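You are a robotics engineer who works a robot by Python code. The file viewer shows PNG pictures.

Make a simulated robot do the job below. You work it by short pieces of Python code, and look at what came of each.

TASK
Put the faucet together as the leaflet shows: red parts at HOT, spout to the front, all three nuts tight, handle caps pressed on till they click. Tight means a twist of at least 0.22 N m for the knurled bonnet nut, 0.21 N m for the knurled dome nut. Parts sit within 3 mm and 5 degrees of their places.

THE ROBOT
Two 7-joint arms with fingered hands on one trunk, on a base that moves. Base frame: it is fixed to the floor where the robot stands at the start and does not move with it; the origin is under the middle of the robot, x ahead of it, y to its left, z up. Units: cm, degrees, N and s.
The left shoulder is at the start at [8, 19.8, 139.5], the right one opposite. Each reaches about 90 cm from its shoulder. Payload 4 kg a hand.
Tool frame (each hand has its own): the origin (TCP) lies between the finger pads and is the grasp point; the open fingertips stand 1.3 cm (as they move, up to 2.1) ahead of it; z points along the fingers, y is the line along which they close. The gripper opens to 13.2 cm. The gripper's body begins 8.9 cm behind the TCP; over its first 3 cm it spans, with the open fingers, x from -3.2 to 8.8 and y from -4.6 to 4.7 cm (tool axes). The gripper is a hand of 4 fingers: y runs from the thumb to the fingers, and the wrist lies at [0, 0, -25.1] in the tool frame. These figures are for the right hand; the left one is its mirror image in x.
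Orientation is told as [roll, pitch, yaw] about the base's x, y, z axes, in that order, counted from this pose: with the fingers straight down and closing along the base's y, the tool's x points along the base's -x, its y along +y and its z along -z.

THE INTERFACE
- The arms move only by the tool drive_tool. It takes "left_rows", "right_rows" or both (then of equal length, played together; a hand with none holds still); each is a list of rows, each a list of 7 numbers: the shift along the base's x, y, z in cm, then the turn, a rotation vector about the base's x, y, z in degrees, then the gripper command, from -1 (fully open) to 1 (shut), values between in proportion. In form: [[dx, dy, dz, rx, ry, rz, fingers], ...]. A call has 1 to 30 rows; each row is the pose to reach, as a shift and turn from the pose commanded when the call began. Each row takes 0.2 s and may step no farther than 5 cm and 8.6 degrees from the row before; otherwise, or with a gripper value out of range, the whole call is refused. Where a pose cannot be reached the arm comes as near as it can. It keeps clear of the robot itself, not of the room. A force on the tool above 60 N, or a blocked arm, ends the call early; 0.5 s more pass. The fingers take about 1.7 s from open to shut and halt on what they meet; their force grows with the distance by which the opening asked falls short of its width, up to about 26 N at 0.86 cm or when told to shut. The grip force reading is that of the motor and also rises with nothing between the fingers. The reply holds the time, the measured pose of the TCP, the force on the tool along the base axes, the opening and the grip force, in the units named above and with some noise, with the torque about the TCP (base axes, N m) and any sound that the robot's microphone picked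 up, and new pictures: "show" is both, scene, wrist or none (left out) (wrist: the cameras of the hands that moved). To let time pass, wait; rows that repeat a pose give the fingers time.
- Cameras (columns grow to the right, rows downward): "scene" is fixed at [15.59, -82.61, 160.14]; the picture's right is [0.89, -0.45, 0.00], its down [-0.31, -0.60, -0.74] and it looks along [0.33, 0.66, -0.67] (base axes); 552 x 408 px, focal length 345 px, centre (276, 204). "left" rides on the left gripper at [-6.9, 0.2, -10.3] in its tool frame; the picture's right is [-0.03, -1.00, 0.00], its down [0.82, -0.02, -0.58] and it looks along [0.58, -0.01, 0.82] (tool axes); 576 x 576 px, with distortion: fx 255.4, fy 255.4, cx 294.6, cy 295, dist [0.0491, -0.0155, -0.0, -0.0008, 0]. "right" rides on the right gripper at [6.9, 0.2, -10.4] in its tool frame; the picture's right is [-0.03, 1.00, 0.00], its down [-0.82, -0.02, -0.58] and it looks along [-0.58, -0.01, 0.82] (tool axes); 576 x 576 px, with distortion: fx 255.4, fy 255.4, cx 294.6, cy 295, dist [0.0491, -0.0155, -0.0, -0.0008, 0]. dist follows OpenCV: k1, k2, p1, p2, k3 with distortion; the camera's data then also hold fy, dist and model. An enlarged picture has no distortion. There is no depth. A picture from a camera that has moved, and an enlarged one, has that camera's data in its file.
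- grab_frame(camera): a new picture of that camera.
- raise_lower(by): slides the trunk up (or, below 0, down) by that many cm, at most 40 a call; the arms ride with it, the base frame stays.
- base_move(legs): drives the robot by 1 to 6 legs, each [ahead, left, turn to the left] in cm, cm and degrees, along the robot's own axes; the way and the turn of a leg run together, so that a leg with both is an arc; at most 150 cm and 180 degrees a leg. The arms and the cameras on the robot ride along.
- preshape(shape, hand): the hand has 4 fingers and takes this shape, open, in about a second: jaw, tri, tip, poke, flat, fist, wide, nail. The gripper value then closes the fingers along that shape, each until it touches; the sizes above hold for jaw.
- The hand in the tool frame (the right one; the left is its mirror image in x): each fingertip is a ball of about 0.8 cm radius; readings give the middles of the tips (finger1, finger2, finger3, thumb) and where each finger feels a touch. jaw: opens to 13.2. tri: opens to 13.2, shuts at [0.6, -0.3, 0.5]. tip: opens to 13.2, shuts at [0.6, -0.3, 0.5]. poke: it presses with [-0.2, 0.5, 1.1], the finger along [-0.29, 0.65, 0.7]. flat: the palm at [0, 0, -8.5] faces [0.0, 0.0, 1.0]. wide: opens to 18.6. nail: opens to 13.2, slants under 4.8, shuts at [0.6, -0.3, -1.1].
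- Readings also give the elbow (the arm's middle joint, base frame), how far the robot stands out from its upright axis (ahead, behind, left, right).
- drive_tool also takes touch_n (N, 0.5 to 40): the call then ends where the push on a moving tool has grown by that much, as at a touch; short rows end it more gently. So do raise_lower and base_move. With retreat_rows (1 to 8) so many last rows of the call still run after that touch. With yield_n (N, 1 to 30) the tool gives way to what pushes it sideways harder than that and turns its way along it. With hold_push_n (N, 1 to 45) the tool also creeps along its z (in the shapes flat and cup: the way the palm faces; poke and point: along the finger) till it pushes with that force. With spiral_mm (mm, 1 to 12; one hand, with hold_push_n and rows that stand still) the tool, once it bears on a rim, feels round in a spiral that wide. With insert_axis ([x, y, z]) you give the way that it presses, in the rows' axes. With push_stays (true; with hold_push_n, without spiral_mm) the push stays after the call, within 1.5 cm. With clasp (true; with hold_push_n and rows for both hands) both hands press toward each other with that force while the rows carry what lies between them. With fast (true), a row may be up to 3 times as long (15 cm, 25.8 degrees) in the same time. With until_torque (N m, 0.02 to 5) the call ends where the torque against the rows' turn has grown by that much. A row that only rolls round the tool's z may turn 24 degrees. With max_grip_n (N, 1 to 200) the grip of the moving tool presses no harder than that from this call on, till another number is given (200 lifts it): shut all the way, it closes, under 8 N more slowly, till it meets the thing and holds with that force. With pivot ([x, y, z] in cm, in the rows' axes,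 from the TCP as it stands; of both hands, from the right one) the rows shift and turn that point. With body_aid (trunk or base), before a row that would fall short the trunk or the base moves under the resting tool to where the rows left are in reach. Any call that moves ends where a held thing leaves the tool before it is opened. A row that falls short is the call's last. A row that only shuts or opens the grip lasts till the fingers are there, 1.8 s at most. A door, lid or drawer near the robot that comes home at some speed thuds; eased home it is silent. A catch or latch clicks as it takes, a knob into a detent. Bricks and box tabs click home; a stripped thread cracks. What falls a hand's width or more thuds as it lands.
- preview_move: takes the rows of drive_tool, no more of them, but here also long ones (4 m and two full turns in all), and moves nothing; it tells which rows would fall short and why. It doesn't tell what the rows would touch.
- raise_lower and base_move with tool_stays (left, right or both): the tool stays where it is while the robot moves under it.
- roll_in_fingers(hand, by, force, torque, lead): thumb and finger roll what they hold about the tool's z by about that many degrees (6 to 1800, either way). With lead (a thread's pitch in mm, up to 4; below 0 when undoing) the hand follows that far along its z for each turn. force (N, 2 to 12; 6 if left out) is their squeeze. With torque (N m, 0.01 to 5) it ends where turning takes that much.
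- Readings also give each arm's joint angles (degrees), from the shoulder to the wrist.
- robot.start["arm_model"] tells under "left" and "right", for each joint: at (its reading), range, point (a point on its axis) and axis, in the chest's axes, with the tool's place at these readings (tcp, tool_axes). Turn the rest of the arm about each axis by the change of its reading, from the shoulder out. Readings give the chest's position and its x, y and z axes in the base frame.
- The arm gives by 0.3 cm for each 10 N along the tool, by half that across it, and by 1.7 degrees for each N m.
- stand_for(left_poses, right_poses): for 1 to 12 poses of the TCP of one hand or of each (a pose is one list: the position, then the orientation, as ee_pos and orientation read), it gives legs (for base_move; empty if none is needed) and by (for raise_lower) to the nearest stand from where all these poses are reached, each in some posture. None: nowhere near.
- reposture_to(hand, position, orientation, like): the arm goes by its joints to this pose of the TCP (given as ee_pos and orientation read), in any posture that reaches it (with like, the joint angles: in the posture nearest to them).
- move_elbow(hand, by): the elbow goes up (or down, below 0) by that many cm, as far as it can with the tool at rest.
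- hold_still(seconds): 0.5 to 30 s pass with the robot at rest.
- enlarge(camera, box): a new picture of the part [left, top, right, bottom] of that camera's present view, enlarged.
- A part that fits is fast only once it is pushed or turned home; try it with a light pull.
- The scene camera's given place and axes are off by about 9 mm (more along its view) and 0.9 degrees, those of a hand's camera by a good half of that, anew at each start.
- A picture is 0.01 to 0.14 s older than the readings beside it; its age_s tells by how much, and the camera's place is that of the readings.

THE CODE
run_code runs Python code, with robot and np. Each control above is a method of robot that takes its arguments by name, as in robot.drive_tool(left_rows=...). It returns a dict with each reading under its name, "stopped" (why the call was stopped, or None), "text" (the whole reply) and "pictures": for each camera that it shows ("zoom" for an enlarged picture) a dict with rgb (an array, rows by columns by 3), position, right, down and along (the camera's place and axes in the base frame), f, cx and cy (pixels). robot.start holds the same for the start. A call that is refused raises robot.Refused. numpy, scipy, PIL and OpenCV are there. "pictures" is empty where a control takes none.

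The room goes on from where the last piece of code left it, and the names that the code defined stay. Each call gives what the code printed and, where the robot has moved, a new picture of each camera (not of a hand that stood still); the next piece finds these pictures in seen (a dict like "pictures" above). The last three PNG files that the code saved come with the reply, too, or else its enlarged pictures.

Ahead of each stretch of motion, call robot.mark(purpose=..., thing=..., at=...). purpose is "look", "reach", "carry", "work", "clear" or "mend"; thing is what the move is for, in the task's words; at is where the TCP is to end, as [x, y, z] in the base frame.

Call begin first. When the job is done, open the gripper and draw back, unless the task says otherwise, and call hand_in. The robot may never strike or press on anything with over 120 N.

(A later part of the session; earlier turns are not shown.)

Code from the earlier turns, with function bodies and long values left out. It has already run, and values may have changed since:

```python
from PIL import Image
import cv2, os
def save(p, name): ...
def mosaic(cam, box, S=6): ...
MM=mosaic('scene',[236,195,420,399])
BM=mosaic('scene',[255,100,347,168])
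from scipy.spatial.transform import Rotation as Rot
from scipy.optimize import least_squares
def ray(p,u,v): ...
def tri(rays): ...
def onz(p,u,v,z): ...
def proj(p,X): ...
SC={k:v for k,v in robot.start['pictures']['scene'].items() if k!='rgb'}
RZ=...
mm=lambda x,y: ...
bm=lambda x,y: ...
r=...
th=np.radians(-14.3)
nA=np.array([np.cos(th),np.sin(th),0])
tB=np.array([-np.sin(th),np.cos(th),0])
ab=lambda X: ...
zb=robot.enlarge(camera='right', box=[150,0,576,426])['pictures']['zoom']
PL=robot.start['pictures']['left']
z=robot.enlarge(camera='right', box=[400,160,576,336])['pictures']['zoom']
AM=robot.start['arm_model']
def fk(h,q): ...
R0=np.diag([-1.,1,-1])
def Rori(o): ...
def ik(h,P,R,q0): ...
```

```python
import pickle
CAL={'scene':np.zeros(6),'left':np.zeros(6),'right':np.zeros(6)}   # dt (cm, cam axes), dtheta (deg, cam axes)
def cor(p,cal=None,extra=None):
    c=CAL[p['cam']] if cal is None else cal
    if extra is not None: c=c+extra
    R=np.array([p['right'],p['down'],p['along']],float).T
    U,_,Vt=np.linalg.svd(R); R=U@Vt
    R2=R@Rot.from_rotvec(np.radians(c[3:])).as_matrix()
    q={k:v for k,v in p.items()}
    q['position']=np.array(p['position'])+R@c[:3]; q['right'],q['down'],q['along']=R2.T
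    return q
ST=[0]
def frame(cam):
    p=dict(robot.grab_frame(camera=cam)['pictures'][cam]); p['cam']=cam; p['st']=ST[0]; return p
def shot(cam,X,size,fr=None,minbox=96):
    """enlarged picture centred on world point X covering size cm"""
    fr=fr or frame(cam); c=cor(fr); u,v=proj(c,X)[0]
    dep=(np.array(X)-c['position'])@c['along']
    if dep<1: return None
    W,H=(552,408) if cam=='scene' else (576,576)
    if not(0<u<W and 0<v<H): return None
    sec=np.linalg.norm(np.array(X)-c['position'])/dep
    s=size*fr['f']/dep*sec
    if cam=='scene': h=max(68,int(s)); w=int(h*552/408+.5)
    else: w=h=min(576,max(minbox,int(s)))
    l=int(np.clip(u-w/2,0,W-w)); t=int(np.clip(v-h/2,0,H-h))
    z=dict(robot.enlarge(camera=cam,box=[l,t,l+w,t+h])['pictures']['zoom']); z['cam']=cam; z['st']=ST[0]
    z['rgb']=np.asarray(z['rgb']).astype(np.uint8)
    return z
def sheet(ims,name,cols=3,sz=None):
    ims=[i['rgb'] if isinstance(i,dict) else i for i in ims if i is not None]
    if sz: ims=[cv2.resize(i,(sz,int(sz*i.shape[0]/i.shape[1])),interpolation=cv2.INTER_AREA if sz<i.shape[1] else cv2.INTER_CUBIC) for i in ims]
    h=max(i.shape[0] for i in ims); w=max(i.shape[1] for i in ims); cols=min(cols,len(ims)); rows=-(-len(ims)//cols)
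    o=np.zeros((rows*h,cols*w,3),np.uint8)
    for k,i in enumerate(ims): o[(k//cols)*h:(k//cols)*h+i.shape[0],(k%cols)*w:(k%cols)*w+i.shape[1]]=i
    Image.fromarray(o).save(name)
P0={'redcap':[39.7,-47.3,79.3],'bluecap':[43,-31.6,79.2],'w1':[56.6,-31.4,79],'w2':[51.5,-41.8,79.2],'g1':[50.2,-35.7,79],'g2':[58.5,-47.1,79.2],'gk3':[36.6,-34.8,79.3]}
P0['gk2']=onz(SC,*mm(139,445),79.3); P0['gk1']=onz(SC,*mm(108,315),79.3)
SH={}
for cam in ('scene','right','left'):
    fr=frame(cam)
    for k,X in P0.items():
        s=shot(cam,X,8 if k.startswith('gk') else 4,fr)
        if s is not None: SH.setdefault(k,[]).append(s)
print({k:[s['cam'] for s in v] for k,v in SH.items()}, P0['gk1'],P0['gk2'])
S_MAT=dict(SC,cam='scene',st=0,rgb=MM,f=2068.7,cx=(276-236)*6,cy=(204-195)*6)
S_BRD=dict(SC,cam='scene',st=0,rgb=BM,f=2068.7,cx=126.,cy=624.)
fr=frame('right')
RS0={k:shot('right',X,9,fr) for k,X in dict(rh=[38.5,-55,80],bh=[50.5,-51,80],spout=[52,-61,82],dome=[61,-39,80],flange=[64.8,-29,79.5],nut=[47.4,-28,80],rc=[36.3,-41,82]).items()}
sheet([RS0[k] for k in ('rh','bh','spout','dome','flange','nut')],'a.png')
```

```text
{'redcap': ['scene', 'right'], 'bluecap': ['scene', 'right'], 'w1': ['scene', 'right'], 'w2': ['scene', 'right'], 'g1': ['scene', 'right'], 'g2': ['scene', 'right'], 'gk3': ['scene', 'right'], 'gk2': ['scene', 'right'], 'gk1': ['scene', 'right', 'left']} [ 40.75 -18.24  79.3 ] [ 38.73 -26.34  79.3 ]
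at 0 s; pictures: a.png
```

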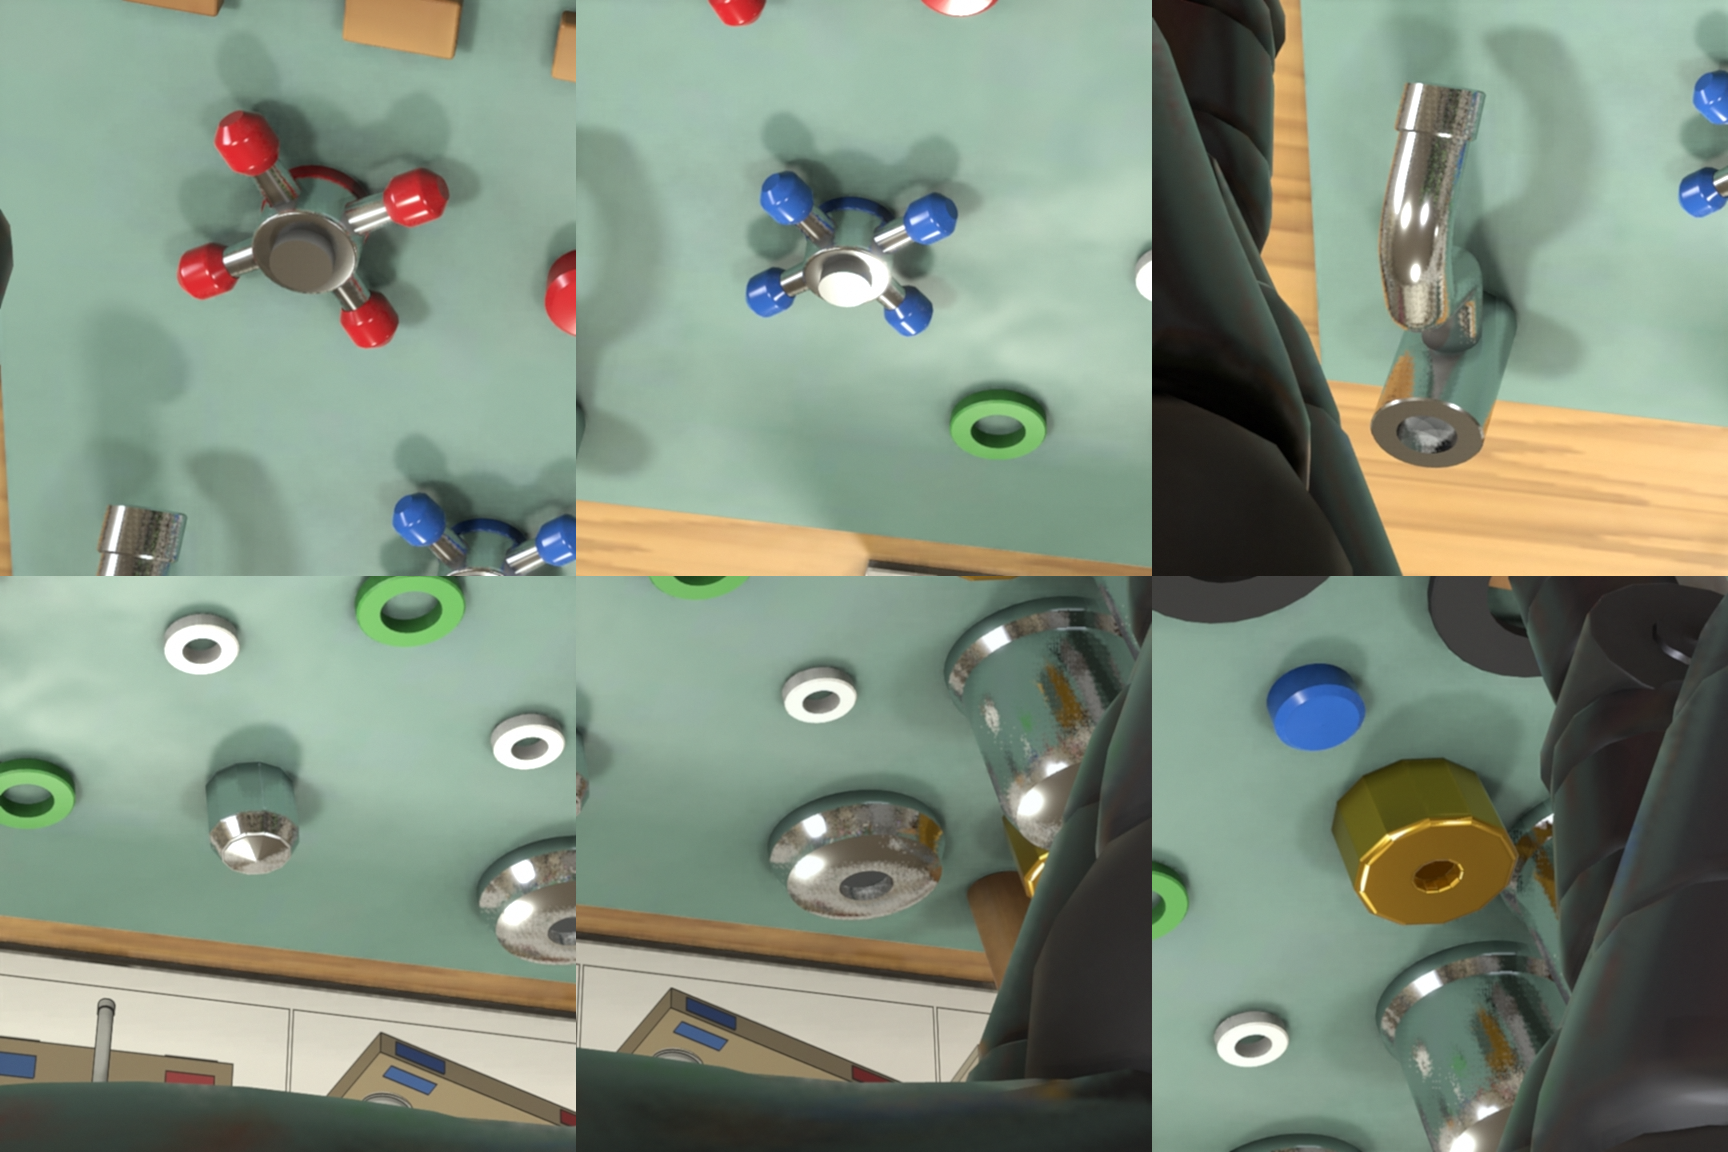

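```python
TH=-13.4; th=np.radians(TH); nA=np.array([np.cos(th),np.sin(th),0]); tB=np.array([-np.sin(th),np.cos(th),0]); Z=np.array([0,0,1.])
ab=lambda X: np.array([np.asarray(X)@nA,np.asarray(X)@tB,X[2]])
Wd=lambda a,b,z: a*nA+b*tB+z*Z
S={k:v for k,v in robot.start.items() if k not in('pictures','arm_model')}
LOG=[]
G={'left':-1.,'right':-1.}
def upd(r,show=None):
    for k,v in r.items():
        if k!='pictures': S[k]=v
    ST[0]+=1; LOG.append({k:v for k,v in r.items() if k!='pictures'})
    if r.get('stopped'): print('STOPPED:',r['stopped'])
    return r
def pos(h): return np.array(S[h+'_ee_pos'],float)
def rot(h): return Rori(S[h+'_orientation'])
def st(h):
    print(h,'t',S['t'],'pos',pos(h),'ab',ab(pos(h))[:2],'ori',S[h+'_orientation'],'F',S[h+'_wrist_force'],'T',S[h+'_torque'],'open',S[h+'_opening'],'grip',S[h+'_finger_force'])
def extra(r):
    known=('t:','left_','right_','trunk','robot x','stands','chest')
    for l in r['text'].split('\n'):
        if not l.startswith(known) or 'touch' in l or 'feel' in l: print('  >',l)
def base_to(a,b,head=None):
    head=TH if head is None else head
    x,y,hd=S['robot x, y, heading']; T=Wd(a,b,0)[:2]-np.array([x,y]); c,s=np.cos(np.radians(hd)),np.sin(np.radians(hd))
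    d=np.array([c*T[0]+s*T[1],-s*T[0]+c*T[1]]); t=np.radians(head-hd)
    if abs(t)>1e-4:
        V=np.array([[np.sin(t),-(1-np.cos(t))],[1-np.cos(t),np.sin(t)]])/t; d=np.linalg.solve(V,d)
    r=upd(robot.base_move(legs=[[float(d[0]),float(d[1]),float(head-hd)]]))
    x,y,hd=S['robot x, y, heading']; print('base',ab([x,y,0])[:2],hd,'chest',S['chest position']); extra(r); return r
gcmd=lambda w: float(np.clip(1-2*w/13.2,-1,1))
def Ry(yaw): return Rori([0,0,yaw])
def plan(h,wps,v=4.0,w=7.5,n=None,rnd=3.0):
    """wps: list of (pos, yaw|R|None, grip|None); smooth rows from the present pose"""
    p0=pos(h); Rs=rot(h); P=[p0]; RV=[np.zeros(3)]; Gs=[G[h]]
    for p,o,g in wps:
        P.append(P[-1] if p is None else np.array(p,float))
        if o is None: RV.append(RV[-1])
        else:
            Rt=Ry(o) if np.isscalar(o) else o
            RV.append(Rot.from_matrix(Rt@Rs.T).as_rotvec(degrees=True))
        Gs.append(Gs[-1] if g is None else g)
    K=np.c_[np.array(P)-p0,RV,Gs]
    c=np.maximum(np.maximum(np.linalg.norm(np.diff(K[:,:3],axis=0),axis=1)/v,np.linalg.norm(np.diff(K[:,3:6],axis=0),axis=1)/w),np.abs(np.diff(K[:,6]))/0.25)+1e-6
    s=np.r_[0,np.cumsum(c)]; L=s[-1]
    ss=np.linspace(0,L,600); D=np.array([np.interp(ss,s,K[:,j]) for j in range(7)]).T
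    k=int(min(rnd/v,L/3)/L*600)
    if k>1 and len(wps)>1:
        E=np.r_[2*D[0]-D[k:0:-1],D,2*D[-1]-D[-2:-k-2:-1]]
        D=np.array([np.convolve(E[:,j],np.ones(2*k+1)/(2*k+1),'valid') for j in range(7)]).T
    nn=n or min(30,int(np.ceil(L+2)))
    vel=np.minimum(1,np.minimum((np.arange(nn)+1)/2.2,(nn-np.arange(nn))/3.0)); u=np.cumsum(vel)/vel.sum()*L
    rows=np.array([np.interp(u,ss,D[:,j]) for j in range(7)]).T; rows[-1]=K[-1]; rows[:,6]=np.clip(rows[:,6],-1,1)
    return rows
def drive(L=None,R=None,quiet=False,**kw):
    a={}
    if L is not None: a['left_rows']=np.asarray(L,float).tolist()
    if R is not None: a['right_rows']=np.asarray(R,float).tolist()
    r=upd(robot.drive_tool(**a,**kw))
    if L is not None: G['left']=float(np.asarray(L)[-1][6])
    if R is not None: G['right']=float(np.asarray(R)[-1][6])
    if not quiet:
        if L is not None: st('left')
        if R is not None: st('right')
    extra(r); return r
def go(left=None,right=None,v=4.0,w=7.5,rnd=3.0,**kw):
    L=plan('left',left,v,w,rnd=rnd) if left else None; R=plan('right',right,v,w,rnd=rnd) if right else None
    if L is not None and R is not None:
        n=max(len(L),len(R)); L=plan('left',left,v,w,n,rnd); R=plan('right',right,v,w,n,rnd)
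    return drive(L,R,**kw)
def go1(h,wps,**kw): return go(**{h:wps},**kw)
def drv(h,rows,**kw): return drive(**{'L' if h=='left' else 'R':rows},**kw)
def mark(p,t,at): robot.mark(purpose=p,thing=t,at=[float(x) for x in at])
def collect(cams=('left','right'),names=None):
    for cam in cams:
        fr=frame(cam)
        for k,X in P0.items():
            if names and k not in names: continue
            s=shot(cam,X,8 if k.startswith('gk') else 4.5,fr)
            if s is not None: SH.setdefault(k,[]).append(s)
mark('reach','black gaskets',P0['gk1'])
r=base_to(12,-10); print(r['text'])
collect()
```

```text
base [12.19 -9.95] -12.8 chest [9.75, -12.94, 139.84]
t: 2.0
left_ee_pos: [48.31, -16.43, 98.85]
left_orientation: [0.3, 0.3, -13.0]
left_wrist_force: [-0.5, 0.6, -1.4]
left_torque: [-0.03, 0.01, -0.02]
left_opening: 13.2
left_finger_force: 0.1
left_shape: jaw
left_fingertips: [[-1.8, 7.37, 0.54], [1.79, 7.4, 0.52], [1.76, -7.46, 0.5], [-1.76, -7.44, 0.56]]
left_joint angles: [-25.8, -25.9, 60.2, 83.4, 106.1, 163.5, -138.1]
left_elbow: [25.87, 1.69, 112.57]
right_ee_pos: [21.1, -61.8, 98.76]
right_orientation: [0.3, 0.2, -13.0]
right_wrist_force: [-0.2, 1.0, -1.5]
right_torque: [-0.02, -0.02, 0.01]
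right_opening: 13.2
right_finger_force: 0.0
right_shape: jaw
right_fingertips: [[1.72, 7.38, 0.47], [-1.84, 7.43, 0.49], [-1.83, -7.43, 0.44], [1.77, -7.41, 0.55]]
right_joint angles: [60.9, -44.2, 73.9, 84.0, 117.5, 150.8, -33.4]
right_elbow: [12.9, -33.36, 114.44]
trunk travel left (down, up): [-80.4, 3.6]
robot x, y, heading: [9.55, -12.5, -12.8]
stands out: [48.1, 27.5, 30.2, 53.6]
chest position: [9.75, -12.94, 139.84]
chest axes: [[0.974, -0.2267, -0.0017], [0.2267, 0.974, 0.0022], [0.0012, -0.0025, 1.0]]
at 2 s; pictures: scene, right, left, 081_zoom.png, 082_zoom.png, 083_zoom.png
```

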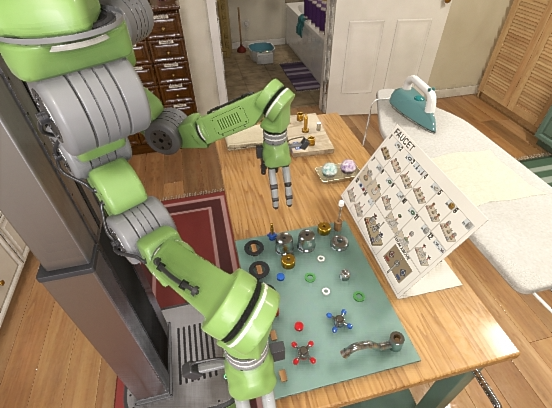

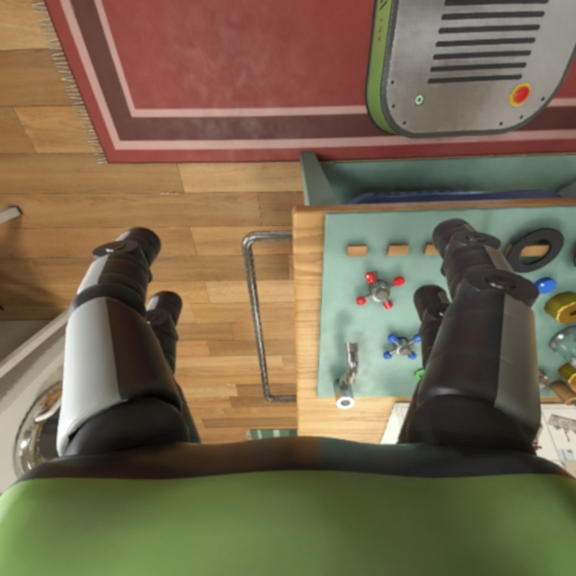

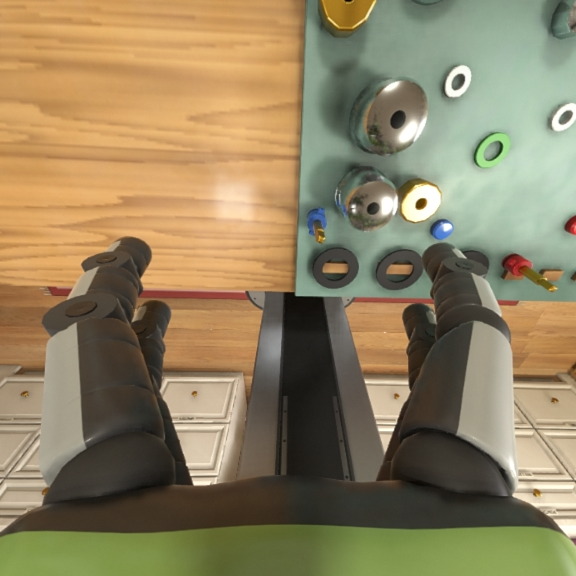

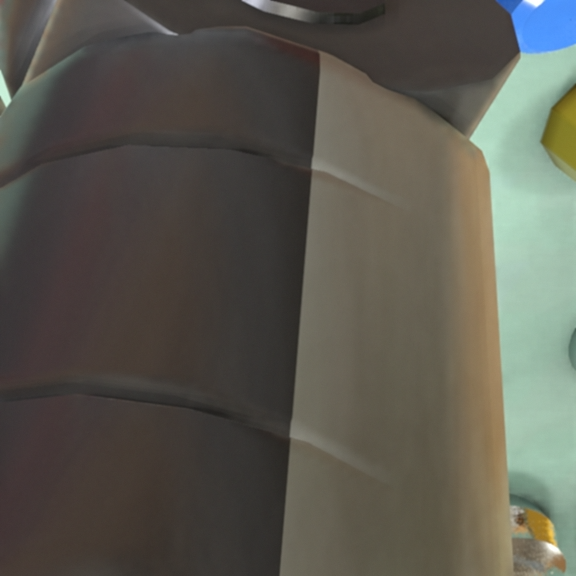

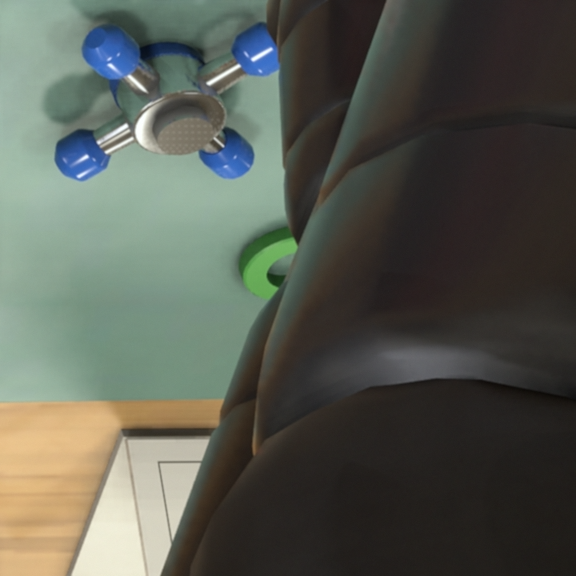

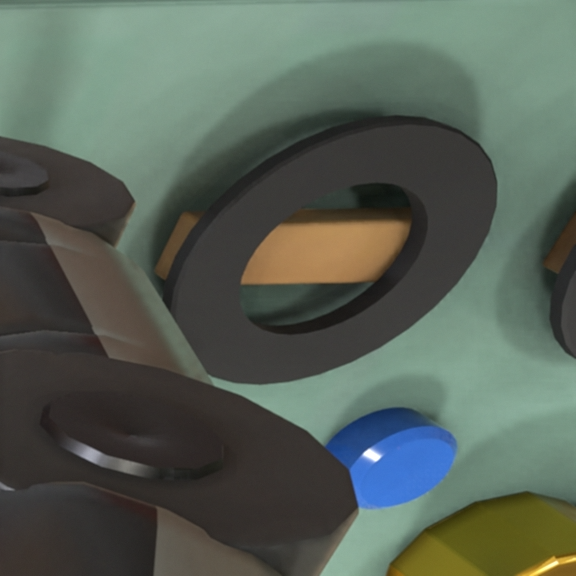

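```python
from scipy.ndimage import map_coordinates, gaussian_filter
def tiny(): Image.fromarray(np.zeros((8,8,3),np.uint8)).save('t.png')
def circ_pts(c,C,r,mode,n=72):
    """C centre (3), r radius; mode: 'all','out+' (outer wall visible),'out-' (not visible); returns px, normals"""
    t=np.arange(n)*2*np.pi/n; e=np.c_[np.cos(t),np.sin(t),0*t]; X=np.array(C)+r*e
    to=c['position']-X; vis=(e*to).sum(1)/np.linalg.norm(to,axis=1)
    m={'all':np.ones(n,bool),'near':vis>0.03,'far':vis<-0.03}[mode]
    uv=proj(c,X); tg=proj(c,X+0.01*np.c_[-e[:,1],e[:,0],0*t])-uv; tg/=np.linalg.norm(tg,axis=1)[:,None]
    nr=np.c_[tg[:,1],-tg[:,0]]; sg=np.sign(((proj(c,X+0.01*e)-uv)*nr).sum(1)); nr*=sg[:,None]
    return uv[m],nr[m]
def grads(s,sig):
    key='g%.1f'%sig
    im=np.sqrt(s['rgb'].astype(np.float32)*255) if s.get('dark') else s['rgb'].astype(np.float32)
    b=cv2.GaussianBlur(im,(0,0),sig)
    return cv2.Sobel(b,cv2.CV_32F,1,0,ksize=3)/8,cv2.Sobel(b,cv2.CV_32F,0,1,ksize=3)/8
def samp(g,uv,nr):
    sh=uv.shape[:-1]; u=(uv[...,0]-.5).astype(np.float32).reshape(-1,sh[-1]); v=(uv[...,1]-.5).astype(np.float32).reshape(-1,sh[-1])
    gx=cv2.remap(g[0],u,v,cv2.INTER_LINEAR,borderValue=0).reshape(*sh,3); gy=cv2.remap(g[1],u,v,cv2.INTER_LINEAR,borderValue=0).reshape(*sh,3)
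    return np.linalg.norm(gx*nr[...,0:1]+gy*nr[...,1:2],axis=-1)
def edges(s,circs,search=0,w=5,thr=2.5,c=None,scales=(1,)):
    """circs: list of (C,r,mode). returns list of edge px arrays, shift, fraction found"""
    c=c or cor(s); T=[circ_pts(c,*k) for k in circs]; sh=np.zeros(2); sc=1
    UV=np.vstack([t[0] for t in T]); NR=np.vstack([t[1] for t in T]); m0=UV.mean(0)
    if search:
        g=grads(s,2.5); best=-1
        d=np.arange(-search,search+1,2.); D=np.stack(np.meshgrid(d,d),-1).reshape(-1,2)[:32000]
        for k in scales:
            v=np.minimum(samp(g,(m0+(UV-m0)*k)[None]+D[:,None],NR[None]),10).mean(1); i=v.argmax()
            if v[i]>best: best=v[i]; sh=D[i]; sc=k
    g=grads(s,1.2); out=[]; o=np.arange(-w,w+.01,.5); nf=0
    for uv,nr in T:
        if len(uv)==0: out.append(np.zeros((0,2))); continue
        uv=m0+(uv-m0)*sc+sh
        v=samp(g,uv[:,None]+o[None,:,None]*nr[:,None],nr[:,None]); i=v.argmax(1); ok=(i>0)&(i<len(o)-1)&(v.max(1)>thr)
        i=np.clip(i,1,len(o)-2); k=np.arange(len(i)); a,b,cc=v[k,i-1],v[k,i],v[k,i+1]
        off=o[i]+0.5*0.5*(a-cc)/np.minimum(a-2*b+cc,-1e-6)
        out.append((uv+off[:,None]*nr)[ok]); nf+=ok.sum()
    return out,sh,nf/len(UV)
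def cres(c,uv,C,r):
    """px residuals of edge points to a level circle"""
    def dist(uv):
        d=c['along']+np.outer((uv[:,0]-c['cx'])/c['f'],c['right'])+np.outer((uv[:,1]-c['cy'])/c['f'],c['down'])
        X=c['position']+d*((C[2]-c['position'][2])/d[:,2])[:,None]
        return np.hypot(X[:,0]-C[0],X[:,1]-C[1])
    d0=dist(uv); gx=dist(uv+[.5,0])-d0; gy=dist(uv+[0,.5])-d0
    return (d0-r)/(2*np.hypot(gx,gy)+1e-9)
def overlay(s,circs,E=None,c=None):
    im=s['rgb'].copy(); c=c or cor(s)
    for k in circs:
        for u,v in circ_pts(c,*k)[0]: cv2.circle(im,(int((u-.5)*16),int((v-.5)*16)),20,(255,0,255),-1,cv2.LINE_AA,4)
    for e in E or []:
        for u,v in e: cv2.circle(im,(int((u-.5)*16),int((v-.5)*16)),16,(255,255,0),-1,cv2.LINE_AA,4)
    return im
# ring models: ro, ri, thickness
DIM={'gk':[2.85,1.65,0.35],'w':[1.05,0.52,0.45],'g':[1.4,0.8,0.4]}
kind=lambda k:k.rstrip('0123456789')
def ringc(C,d):
    C=np.array(C,float); B=C-[0,0,d[2]]
    return [(C,d[0],'far'),(B,d[0],'near'),(C,d[1],'near'),(B,d[1],'far')]
RINGS=['gk1','gk2','gk3','w1','w2','g1','g2']
ims=[]
for k in RINGS:
    for i,s in enumerate(SH[k]):
        E,sh,fr_=edges(s,ringc(P0[k],DIM[kind(k)]),search=110,w=7,scales=(.9,.95,1,1.05,1.1))
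        s['E']=E; s['fr']=fr_
        im=overlay(s,[],E); cv2.putText(im,'%s %d %s %.2f'%(k,i,s['cam'],fr_),(5,40),0,1.3,(255,255,0),3); ims.append(im)
sheet(ims,'a.png',6,280)
```

```text
at 2 s; pictures: a.png
```

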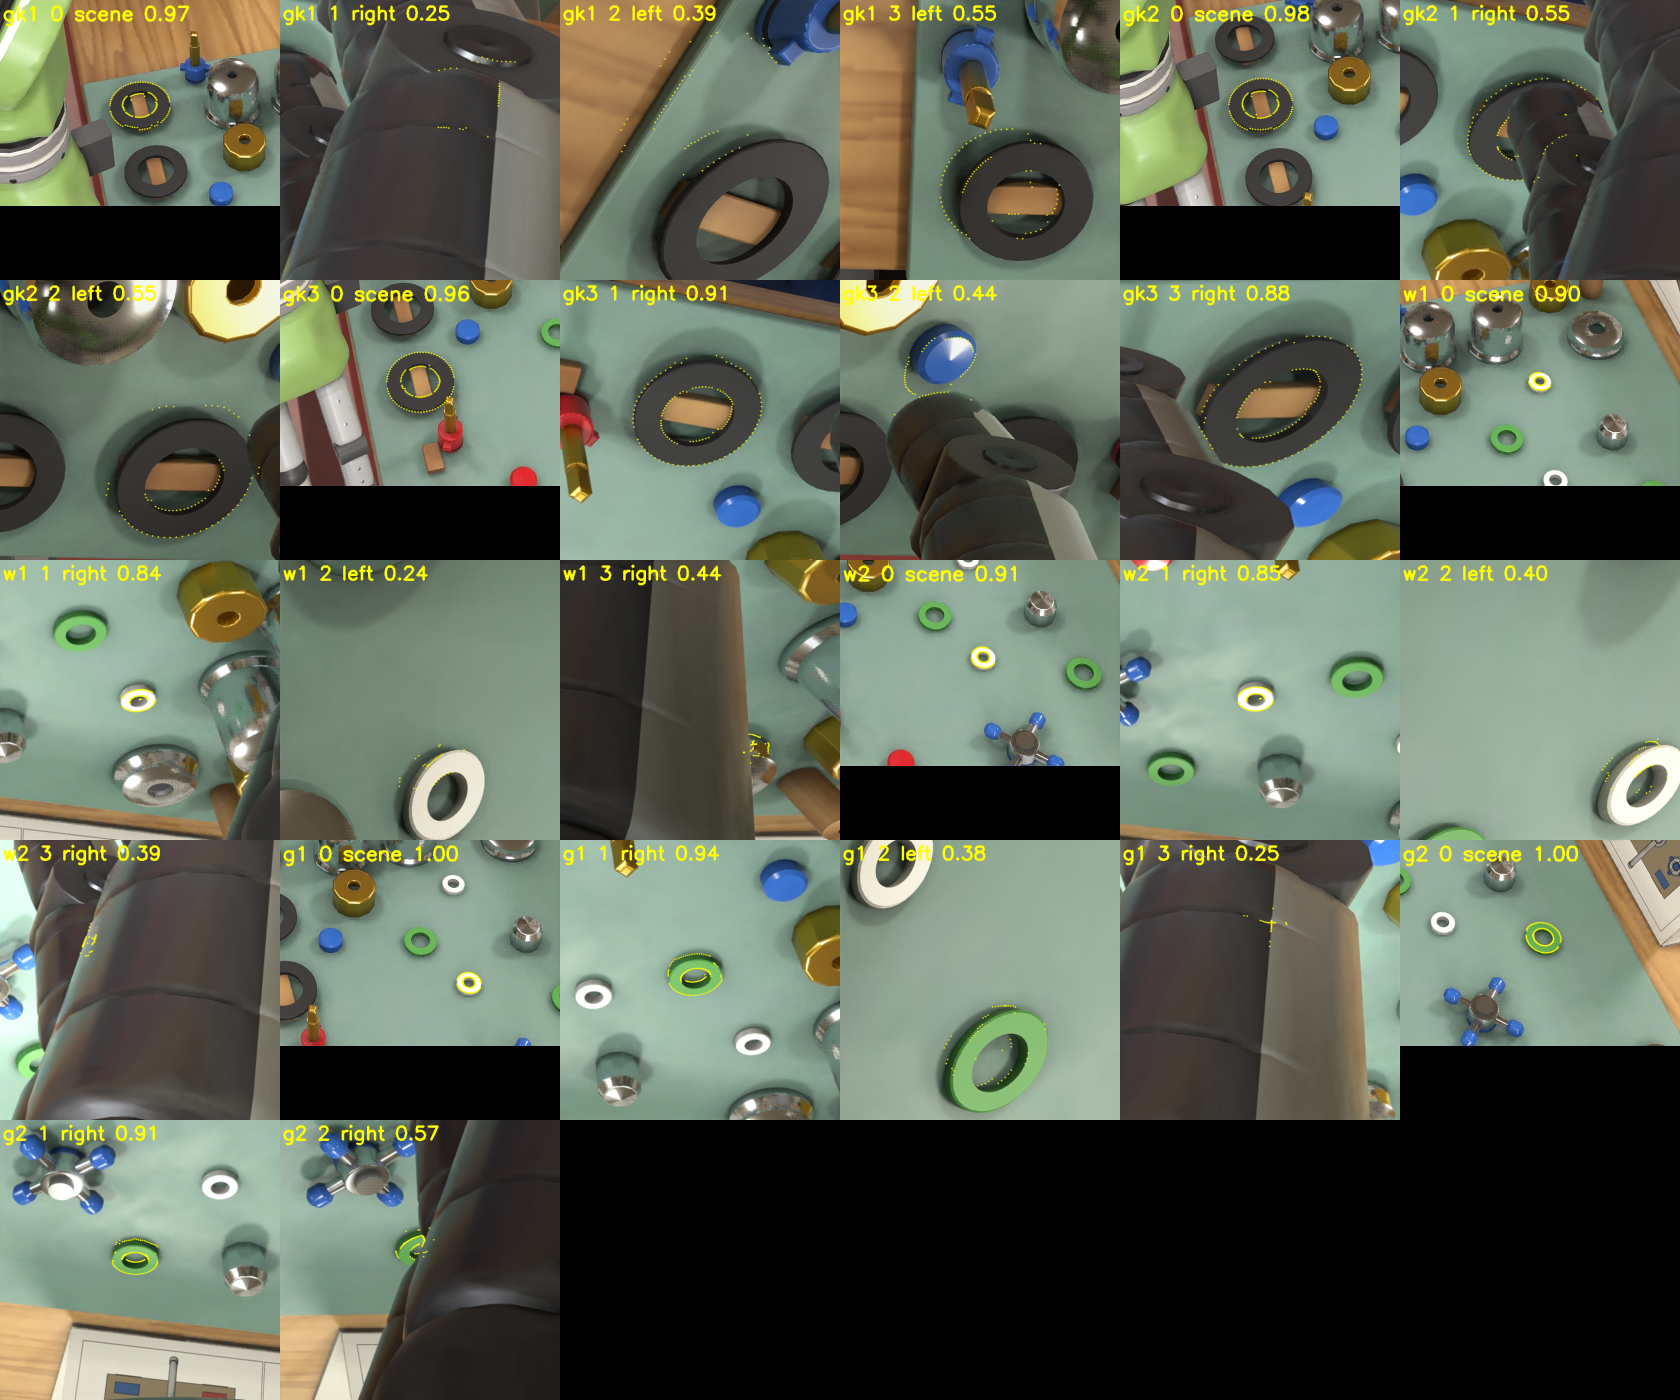

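```python
man={'gk1':{0:(140,105),2:(186,220),3:(186,202)},'gk2':{0:(140,104),2:(184,196)},'gk3':{0:(140,101),1:(137,131),3:(160,122)},'w1':{0:(140,101),1:(138,138),2:(165,236)},'w2':{0:(143,97),1:(135,137),2:(238,222)},'g1':{0:(140,100),1:(135,133),2:(156,220)},'g2':{0:(143,97),1:(135,136)}}
SIG={'scene':np.array([.7,.7,1.2,.7,.7,.7]),'left':np.array([.35,.35,.5,.4,.4,.4]),'right':np.array([.35,.35,.5,.4,.4,.4])}
cams=['scene','left','right']
def f(x):
    cal={c:x[6*i:6*i+6] for i,c in enumerate(cams)}; R=[cal[c]/SIG[c] for c in cams]
    for j,k in enumerate(RINGS):
        X=np.r_[x[20+2*j:22+2*j],x[18] if k.startswith('gk') else x[19]]
        for i,uv in man[k].items():
            s=SH[k][i]; R.append((proj(cor(s,cal[s['cam']]),X)[0]-np.array(uv)*s['rgb'].shape[1]/280)/4)
    return np.concatenate(R)
x0=np.r_[np.zeros(18),79.3,79,np.concatenate([P0[k][:2] for k in RINGS])]
so=least_squares(f,x0); x=so.x
for i,c in enumerate(cams): CAL[c]=x[6*i:6*i+6]; print(c,CAL[c])
print(x[18:20], np.abs(so.fun).max(), so.cost)
for j,k in enumerate(RINGS):
    P0[k]=np.r_[x[20+2*j:22+2*j],(x[18] if k.startswith('gk') else x[19])+.2]; print(k,P0[k],ab(P0[k]))
    SH[k]=[SH[k][i] for i in man[k]]
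tiny()
```

```text
scene [-0.37  0.25  1.06 -0.39 -0.45  0.6 ]
left [ 0.16 -0.1  -0.11  0.1   0.17 -0.12]
right [ 0.24  0.17 -0.06  0.18  0.31  0.27]
[81.17 80.35] 1.121199141490166 7.318640739069618
gk1 [ 38.63 -20.09  81.37] [ 42.24 -10.59  81.37]
gk2 [ 36.89 -27.82  81.37] [ 42.33 -18.51  81.37]
gk3 [ 34.73 -35.41  81.37] [ 41.99 -26.4   81.37]
w1 [ 54.22 -32.02  80.55] [ 60.17 -18.58  80.55]
w2 [ 49.72 -41.69  80.55] [ 58.03 -29.04  80.55]
g1 [ 48.19 -36.12  80.55] [ 55.25 -23.96  80.55]
g2 [ 56.35 -47.02  80.55] [ 65.71 -32.69  80.55]
at 2 s; pictures: t.png
```

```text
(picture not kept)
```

```python
STN={}   # per-station pose noise
def corS(s): return cor(s,extra=STN.get((s['cam'],s['st'])))
def BA(feats,model,dims,sn=(0.04,0.07),free_cal=True,verbose=True,sigpx=1.0):
    """feats: names in SH/P0; model(k,C,DIM)->circles; dims: keys of DIM left free"""
    shots=[(k,s) for k in feats for s in SH[k] if s.get('use',True) and 'E' in s]
    stn=sorted({(s['cam'],s['st']) for k,s in shots if s['cam']!='scene'})
    x0=np.concatenate([CAL[c] for c in cams]+[P0[k] for k in feats]+[DIM[d] for d in dims]+[STN.get(q,np.zeros(6)) for q in stn])
    D0={d:np.array(DIM[d]) for d in dims}; C0={c:CAL[c].copy() for c in cams}
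    def unp(x):
        cal={c:x[6*i:6*i+6] for i,c in enumerate(cams)}; o=18
        P={k:x[o+3*i:o+3*i+3] for i,k in enumerate(feats)}; o+=3*len(feats); D=dict(DIM)
        for d in dims: D[d]=x[o:o+len(D0[d])]; o+=len(D0[d])
        return cal,P,D,{q:x[o+6*i:o+6*i+6] for i,q in enumerate(stn)}
    def per(x):
        cal,P,D,N=unp(x); out=[]; cache={}
        for k,s in shots:
            q=(s['cam'],s['st'])
            if q not in cache: cache[q]=cor({a:s[a] for a in('position','right','down','along','cam')},cal[s['cam']],N.get(q))
            c=dict(cache[q],f=s['f'],cx=s['cx'],cy=s['cy'])
            out.append(np.concatenate([cres(c,e,C,r) for e,(C,r,m) in zip(s['E'],model(k,P[k],D))]))
        return out
    def f(x):
        cal,P,D,N=unp(x); R=[]
        for r in per(x):
            r=r/sigpx; R.append(np.sign(r)*np.sqrt(np.log1p(r*r))*0.35)
        R+=[cal[c]/SIG[c] if free_cal else (cal[c]-C0[c])*1e3 for c in cams]+[N[q]/np.repeat(sn,3) for q in stn]+[(D[d]-D0[d])/0.3 for d in dims]
        return np.concatenate(R)
    so=least_squares(f,x0,x_scale=0.05,max_nfev=25); cal,P,D,N=unp(so.x)
    CAL.update(cal); P0.update(P); DIM.update(D); STN.update(N)
    cov=np.linalg.pinv(so.jac.T@so.jac); sd=np.sqrt(np.diag(cov))
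    if verbose:
        for i,c in enumerate(cams): print(c,CAL[c],'+-',sd[6*i:6*i+6])
        for i,k in enumerate(feats): print(k,P0[k],'+-',sd[18+3*i:21+3*i],'ab',ab(P0[k])[:2])
        for d in dims: print(d,np.round(DIM[d],3))
        for q in stn: print(q,STN[q])
        print('med px',[(k,s['cam'][0],s['st'],round(float(np.median(np.abs(r))),1)) for (k,s),r in zip(shots,per(so.x)) if np.median(np.abs(r))>0.7])
def model(k,C,D): return ringc(C,D[kind(k)])
def redo(feats,search=0,w=4,only=None,minfr=0.6):
    for k in feats:
        for s in SH[k]:
            if only is not None and s['st'] not in only: continue
            s['E'],s['sh'],s['fr']=edges(s,model(k,P0[k],DIM),search=search,w=w,c=corS(s)); s['use']=s['fr']>minfr and not s.get('bad')
redo(RINGS,16,8); BA(RINGS,model,['gk','w','g'],verbose=False,sigpx=3)
redo(RINGS,0,5); BA(RINGS,model,['gk','w','g'],verbose=False)
redo(RINGS,0,3); BA(RINGS,model,['gk','w','g'])
def showf(feats,only=None,name='a.png',cols=6,sz=280):
    ims=[]
    for k in feats:
        for i,s in enumerate(SH[k]):
            if only is not None and s['st'] not in only: continue
            im=overlay(s,model(k,P0[k],DIM),None,corS(s)); cv2.putText(im,'%s %d %s %.2f'%(k,i,s['cam'][0],s.get('fr',0)),(5,40),0,1.3,(255,255,0),3); ims.append(im)
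    sheet(ims,name,cols,sz)
sheet([overlay(s,model(k,P0[k],DIM),None,corS(s)) for k,s in [('gk1',SH['gk1'][2]),('w1',SH['w1'][2]),('g1',SH['g1'][2])]],'a.png')
```

```text
scene [-0.27  0.59  0.9  -0.05 -0.56  0.49] +- [0.41 0.38 0.38 0.2  0.23 0.19]
left [-0.   -0.09 -0.24  0.13  0.4   0.29] +- [0.28 0.3  0.32 0.19 0.16 0.18]
right [ 0.15  0.04 -0.24 -0.16  0.35  0.21] +- [0.21 0.24 0.28 0.19 0.19 0.16]
gk1 [ 38.61 -20.    81.54] +- [0.28 0.24 0.32] ab [ 42.19 -10.51]
gk2 [ 36.69 -27.79  81.51] +- [0.27 0.23 0.32] ab [ 42.14 -18.53]
gk3 [ 34.87 -35.42  81.43] +- [0.26 0.22 0.32] ab [ 42.13 -26.38]
w1 [ 54.16 -32.04  80.89] +- [0.32 0.26 0.33] ab [ 60.11 -18.61]
w2 [ 49.54 -41.86  80.85] +- [0.3  0.25 0.32] ab [ 57.89 -29.24]
g1 [ 48.09 -36.17  80.89] +- [0.3  0.24 0.32] ab [ 55.16 -24.04]
g2 [ 56.3  -47.05  80.83] +- [0.33 0.27 0.33] ab [ 65.68 -32.72]
gk [2.86 1.64 0.34]
w [1.01 0.54 0.45]
g [1.44 0.85 0.02]
('left', 0) [-0.01 -0.02 -0.    0.04  0.   -0.03]
('left', 1) [ 0.01  0.02  0.   -0.03  0.01  0.04]
('right', 0) [-0.01 -0.04  0.01  0.07 -0.02 -0.06]
('right', 1) [ 0.01  0.04 -0.01 -0.07  0.03  0.06]
med px []
at 2 s; pictures: a.png
```

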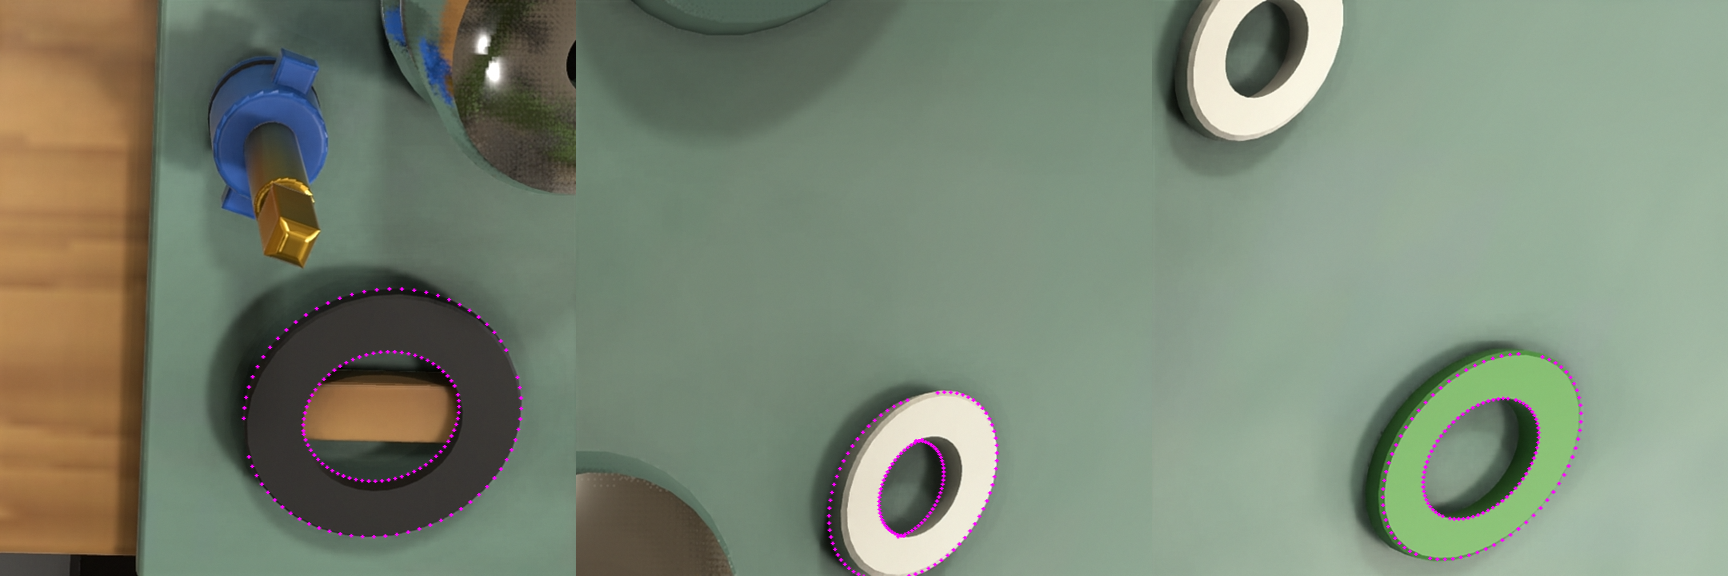

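```python
DIM['g']=np.array([1.44,.85])
def model(k,C,D):
    if kind(k)=='g': return [(C,D['g'][0],'all'),(C,D['g'][1],'all')]
    return ringc(C,D[kind(k)])
redo(['g1','g2'],0,3)
fl=frame('left'); cl=cor(fl); cs=cor(S_MAT)
for k,(a,b) in dict(bcTop=((214,175),(321,239)),bcBody=((216,232),(317,222)),bell1=((290,256),(373.5,208)),bell2=((426,236),(398,119)),nut1=((314,383),(421,203)),nut2=((529,187),(348,-1)),bcap=((267,486),(444,230)),rcTop=((233,625),(553,289)),rcBody=((234,682),(519,266))).items():
    X,e=tri([ray(cs,*a),ray(cl,*b)]); print(k,X,ab(X),np.round(e[0],2))
cr=cor(dict(RZ,cam='right'))
for k,(a,b) in dict(rcap=((378,781),(240,272)),spout=((968,857),(78,466)),flange=((622,273),(448,479)),dome=((655,463),(334,447)),rh=((405,930),(140,257)),bh=((622,740),(200,380)),rcTop=((233,625),(339,288))).items():
    X,e=tri([ray(cs,*a),ray(cr,*b)]); print(k,X,ab(X),np.round(e[0],2))
X=onz(cs,609,200,80.4); print('rodbase',X,ab(X))
cb=cor(S_BRD)
for k,(x,y,h) in dict(cFL=(297,200,2.2),cBL=(724,158,2.2),cBR=(951,580,2.2),cFR=(458,637,2.2),bFR=(461,690,0),bBR=(947,637,0),hot=(541,236,2.2),cold=(674,527,2.2),post=(604,374,2.2),tube=(761,358,2.2)).items():
    X=onz(cb,x/2,y/2,80.1+h); print(k,X,ab(X))
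save(shot('left',[46,-20,82],16),'a.png')
```

```text
bcTop [ 45.3  -18.59  86.78] [48.37 -7.58 86.78] 0.08
bcBody [ 45.39 -18.52  82.57] [48.45 -7.5  82.57] 0.13
bell1 [ 46.7  -23.8   85.37] [ 50.94 -12.33  85.37] 0.05
bell2 [ 53.06 -25.72  85.44] [ 57.58 -12.72  85.44] 0.04
nut1 [ 45.18 -29.14  82.6 ] [ 50.7  -17.87  82.6 ] 0.07
nut2 [ 60.61 -23.07  82.69] [64.31 -8.4  82.69] 0.18
bcap [ 41.02 -32.44  81.26] [ 47.42 -22.05  81.26] 0.1
rcTop [ 34.88 -41.27  86.85] [ 43.5  -32.07  86.85] 0.04
rcBody [ 35.   -41.07  82.18] [ 43.57 -31.84  82.18] 0.09
rcap [ 38.3  -47.16  81.19] [ 48.18 -37.    81.19] 0.07
spout [ 55.56 -61.25  84.28] [ 68.24 -46.71  84.28] 0.0
flange [ 61.93 -29.77  82.31] [ 67.15 -14.61  82.31] 0.07
dome [ 56.56 -40.18  82.48] [ 64.33 -25.98  82.48] 0.1
rh [ 35.92 -53.31  82.32] [ 47.3  -43.53  82.32] 0.03
bh [ 47.51 -50.68  82.51] [ 57.96 -38.28  82.51] 0.03
rcTop [ 34.8  -41.35  87.  ] [ 43.44 -32.16  87.  ] 0.01
rodbase [ 65.34 -24.05  80.4 ] [69.14 -8.25 80.4 ]
cFL [80.63 44.93 82.3 ] [68.02 62.39 82.3 ]
cBL [96.63 40.09 82.3 ] [84.71 61.4  82.3 ]
cBR [87.92 11.65 82.3 ] [82.83 31.71 82.3 ]
cFR [71.83 16.39 82.3 ] [66.08 32.59 82.3 ]
bFR [72.03 16.46 80.1 ] [66.26 32.7  80.1 ]
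bBR [87.95 11.53 80.1 ] [82.88 31.6  80.1 ]
hot [87.41 38.15 82.3 ] [76.19 57.37 82.3 ]
cold [81.48 18.73 82.3 ] [74.92 37.1  82.3 ]
post [84.45 28.45 82.3 ] [75.55 47.25 82.3 ]
tube [89.96 26.76 82.3 ] [81.31 46.88 82.3 ]
at 2 s; pictures: a.png
```

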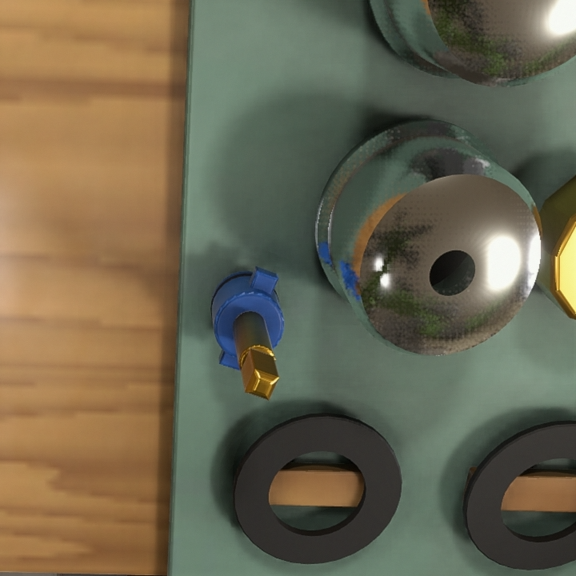

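```python
wl=[(np.r_[P0['gk1'][:2],99],TH,gcmd(6.2))]; wr=[(np.r_[P0['gk3'][:2],99],TH+90,gcmd(6.2))]
Rr=plan('right',wr); Ll=plan('left',wl,n=len(Rr))
print(robot.preview_move(left_rows=Ll.tolist(),right_rows=Rr.tolist())['text'])
```

```text
right hand would fall short: row 4, 5, 6, 7, 8, 9, 10, 11, 12, 13, 14 (row 4: the arm would meet the robot's body; short by 2.4 cm and 7.0 degrees; another posture of the arm reaches the last pose; with body_aid the robot looks for a place from which the rows are in reach)
left fingertips at the last pose, as now bent (base frame): [[41.9, -13.1, 98.3], [38.4, -12.3, 98.3], [35.0, -26.6, 98.3], [38.5, -27.5, 98.4]]
right fingertips at the last pose, as now bent (base frame): [[27.1, -35.2, 98.5], [27.9, -31.7, 98.5], [42.3, -35.1, 98.5], [41.5, -38.6, 98.5]]
at 2 s; pictures: scene
```

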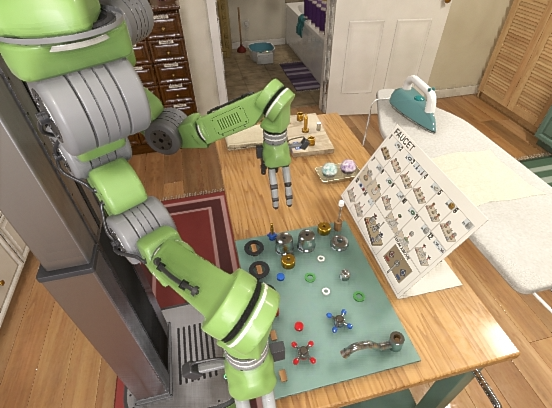

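```python
def pv(left=None,right=None):
    a={}
    L=plan('left',left) if left else None; R=plan('right',right) if right else None
    if left and right:
        n=max(len(L),len(R)); L=plan('left',left,n=n); R=plan('right',right,n=n)
    if left: a['left_rows']=L.tolist()
    if right: a['right_rows']=R.tolist()
    t=robot.preview_move(**a)['text']; return ' | '.join(l for l in t.split('\n') if 'fingertips' not in l)
g3=P0['gk3'][:2]
for nm,w_ in {'direct99':[(np.r_[g3,99],TH+90,None)],'via99':[(Wd(46,-48,99),TH+45,None),(np.r_[g3,99],TH+90,None)],'via92':[(Wd(46,-48,96),TH+45,None),(np.r_[g3,92],TH+90,None)],
   'via82':[(Wd(46,-48,96),TH+45,None),(np.r_[g3,92],TH+90,None),(np.r_[g3,82],TH+90,None)],'gk2':[(Wd(50,-48,96),TH+45,None),(Wd(48,-25,94),TH+90,None),(Wd(42.1,-18.5,92),TH+90,None),(Wd(42.1,-18.5,82),TH+90,None)],
   'a46':[(Wd(46,-48,99),TH+45,None),(Wd(46,-26,99),TH+90,None)],'a50':[(Wd(50,-48,99),TH+45,None),(Wd(50,-26,99),TH+90,None)]}.items():
    print(nm,pv(right=w_))
tiny()
```

```text
direct99 right hand would fall short: row 3, 4, 5, 6, 7, 8, 9, 10, 11, 12, 13, 14 (row 3: the arm would meet the robot's body; short by 1.7 cm and 5.0 degrees; another posture of the arm reaches the last pose; with body_aid the robot looks for a place from which the rows are in reach)
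via99 right hand would fall short: row 9, 10, 11, 12, 13, 14 (row 9: the arm would meet the robot's body; short by 3.6 cm and 7.0 degrees; another posture of the arm reaches the last pose; with body_aid the robot looks for a place from which the rows are in reach)
via92 every row is in reach
via82 every row is in reach
gk2 every row is in reach
a46 right hand would fall short: row 9, 10, 11, 12, 13, 14 (row 9: the arm would meet the robot's body; short by 1.0 cm and 2.0 degrees; another posture of the arm reaches the last pose; with body_aid the robot looks for a place from which the rows are in reach)
a50 every row is in reach
at 2 s; pictures: scene, t.png
```

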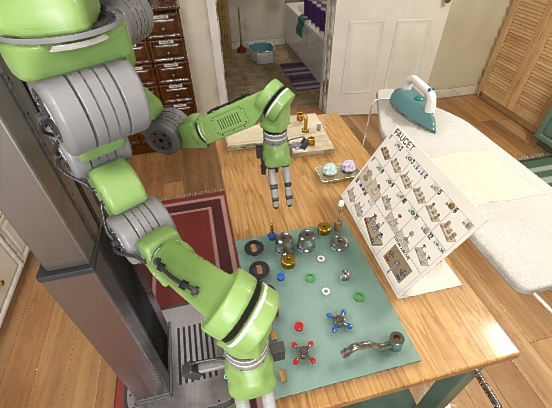

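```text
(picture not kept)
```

```python
wl=[(np.r_[P0['gk1'][:2],91],TH,gcmd(6.2))]; wr=[(Wd(46,-48,96),TH+45,gcmd(9)),(np.r_[g3,91],TH+90,gcmd(6.2))]
t=pv(wl,wr); print(t)
if 'short' not in t:
    mark('reach','black gaskets',np.r_[g3,91])
    r=go(wl,wr)
    for h in('left','right'): print(S[h+'_fingertips'],S[h+'_joint angles'])
    print(S['chest position'])
    collect(names=RINGS)
    redo(RINGS,30,5,only=[ST[0]]); showf(RINGS,[ST[0]])
```

```text
every row is in reach
STOPPED: stopped in row 10 (right hand): the arm was blocked (arm near the robot's body); the commanded pose is now the measured one
left t 4.7 pos [ 42.06 -18.65  94.3 ] ab [45.24 -8.39] ori [0.1, 0.1, -13.1] F [0.3, -0.9, 0.5] T [-0.01, 0.02, -0.02] open 7.75 grip 0.1
right t 4.7 pos [ 33.87 -51.57  95.01] ab [ 44.9  -42.32] ori [-0.2, 0.1, 43.3] F [-0.2, -1.2, 0.4] T [-0.01, -0.01, 0.01] open 8.0 grip 12.3
  > left joints allow a turn about the tool's z of: [70.0, -300.0]
  > right joints allow a turn about the tool's z of: [240.0, 0.0]
  > stops so far: 1
  > stopped in row 10 (right hand): the arm was blocked (arm near the robot's body); the commanded pose is now the measured one
[[-1.79, 4.72, 0.52], [1.78, 4.72, 0.5], [1.8, -4.7, 0.38], [-1.82, -4.77, 0.52]] [-36.0, -30.4, 53.3, 89.6, 120.3, 147.5, -113.7]
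[[1.82, 4.64, 0.55], [-1.74, 4.61, 0.54], [-1.85, -4.54, 0.55], [1.9, -4.76, 0.57]] [27.3, -41.4, 60.5, 92.5, 122.0, 145.1, -51.6]
[9.71, -12.76, 139.71]
at 5 s; pictures: scene, right, left, a.png
```

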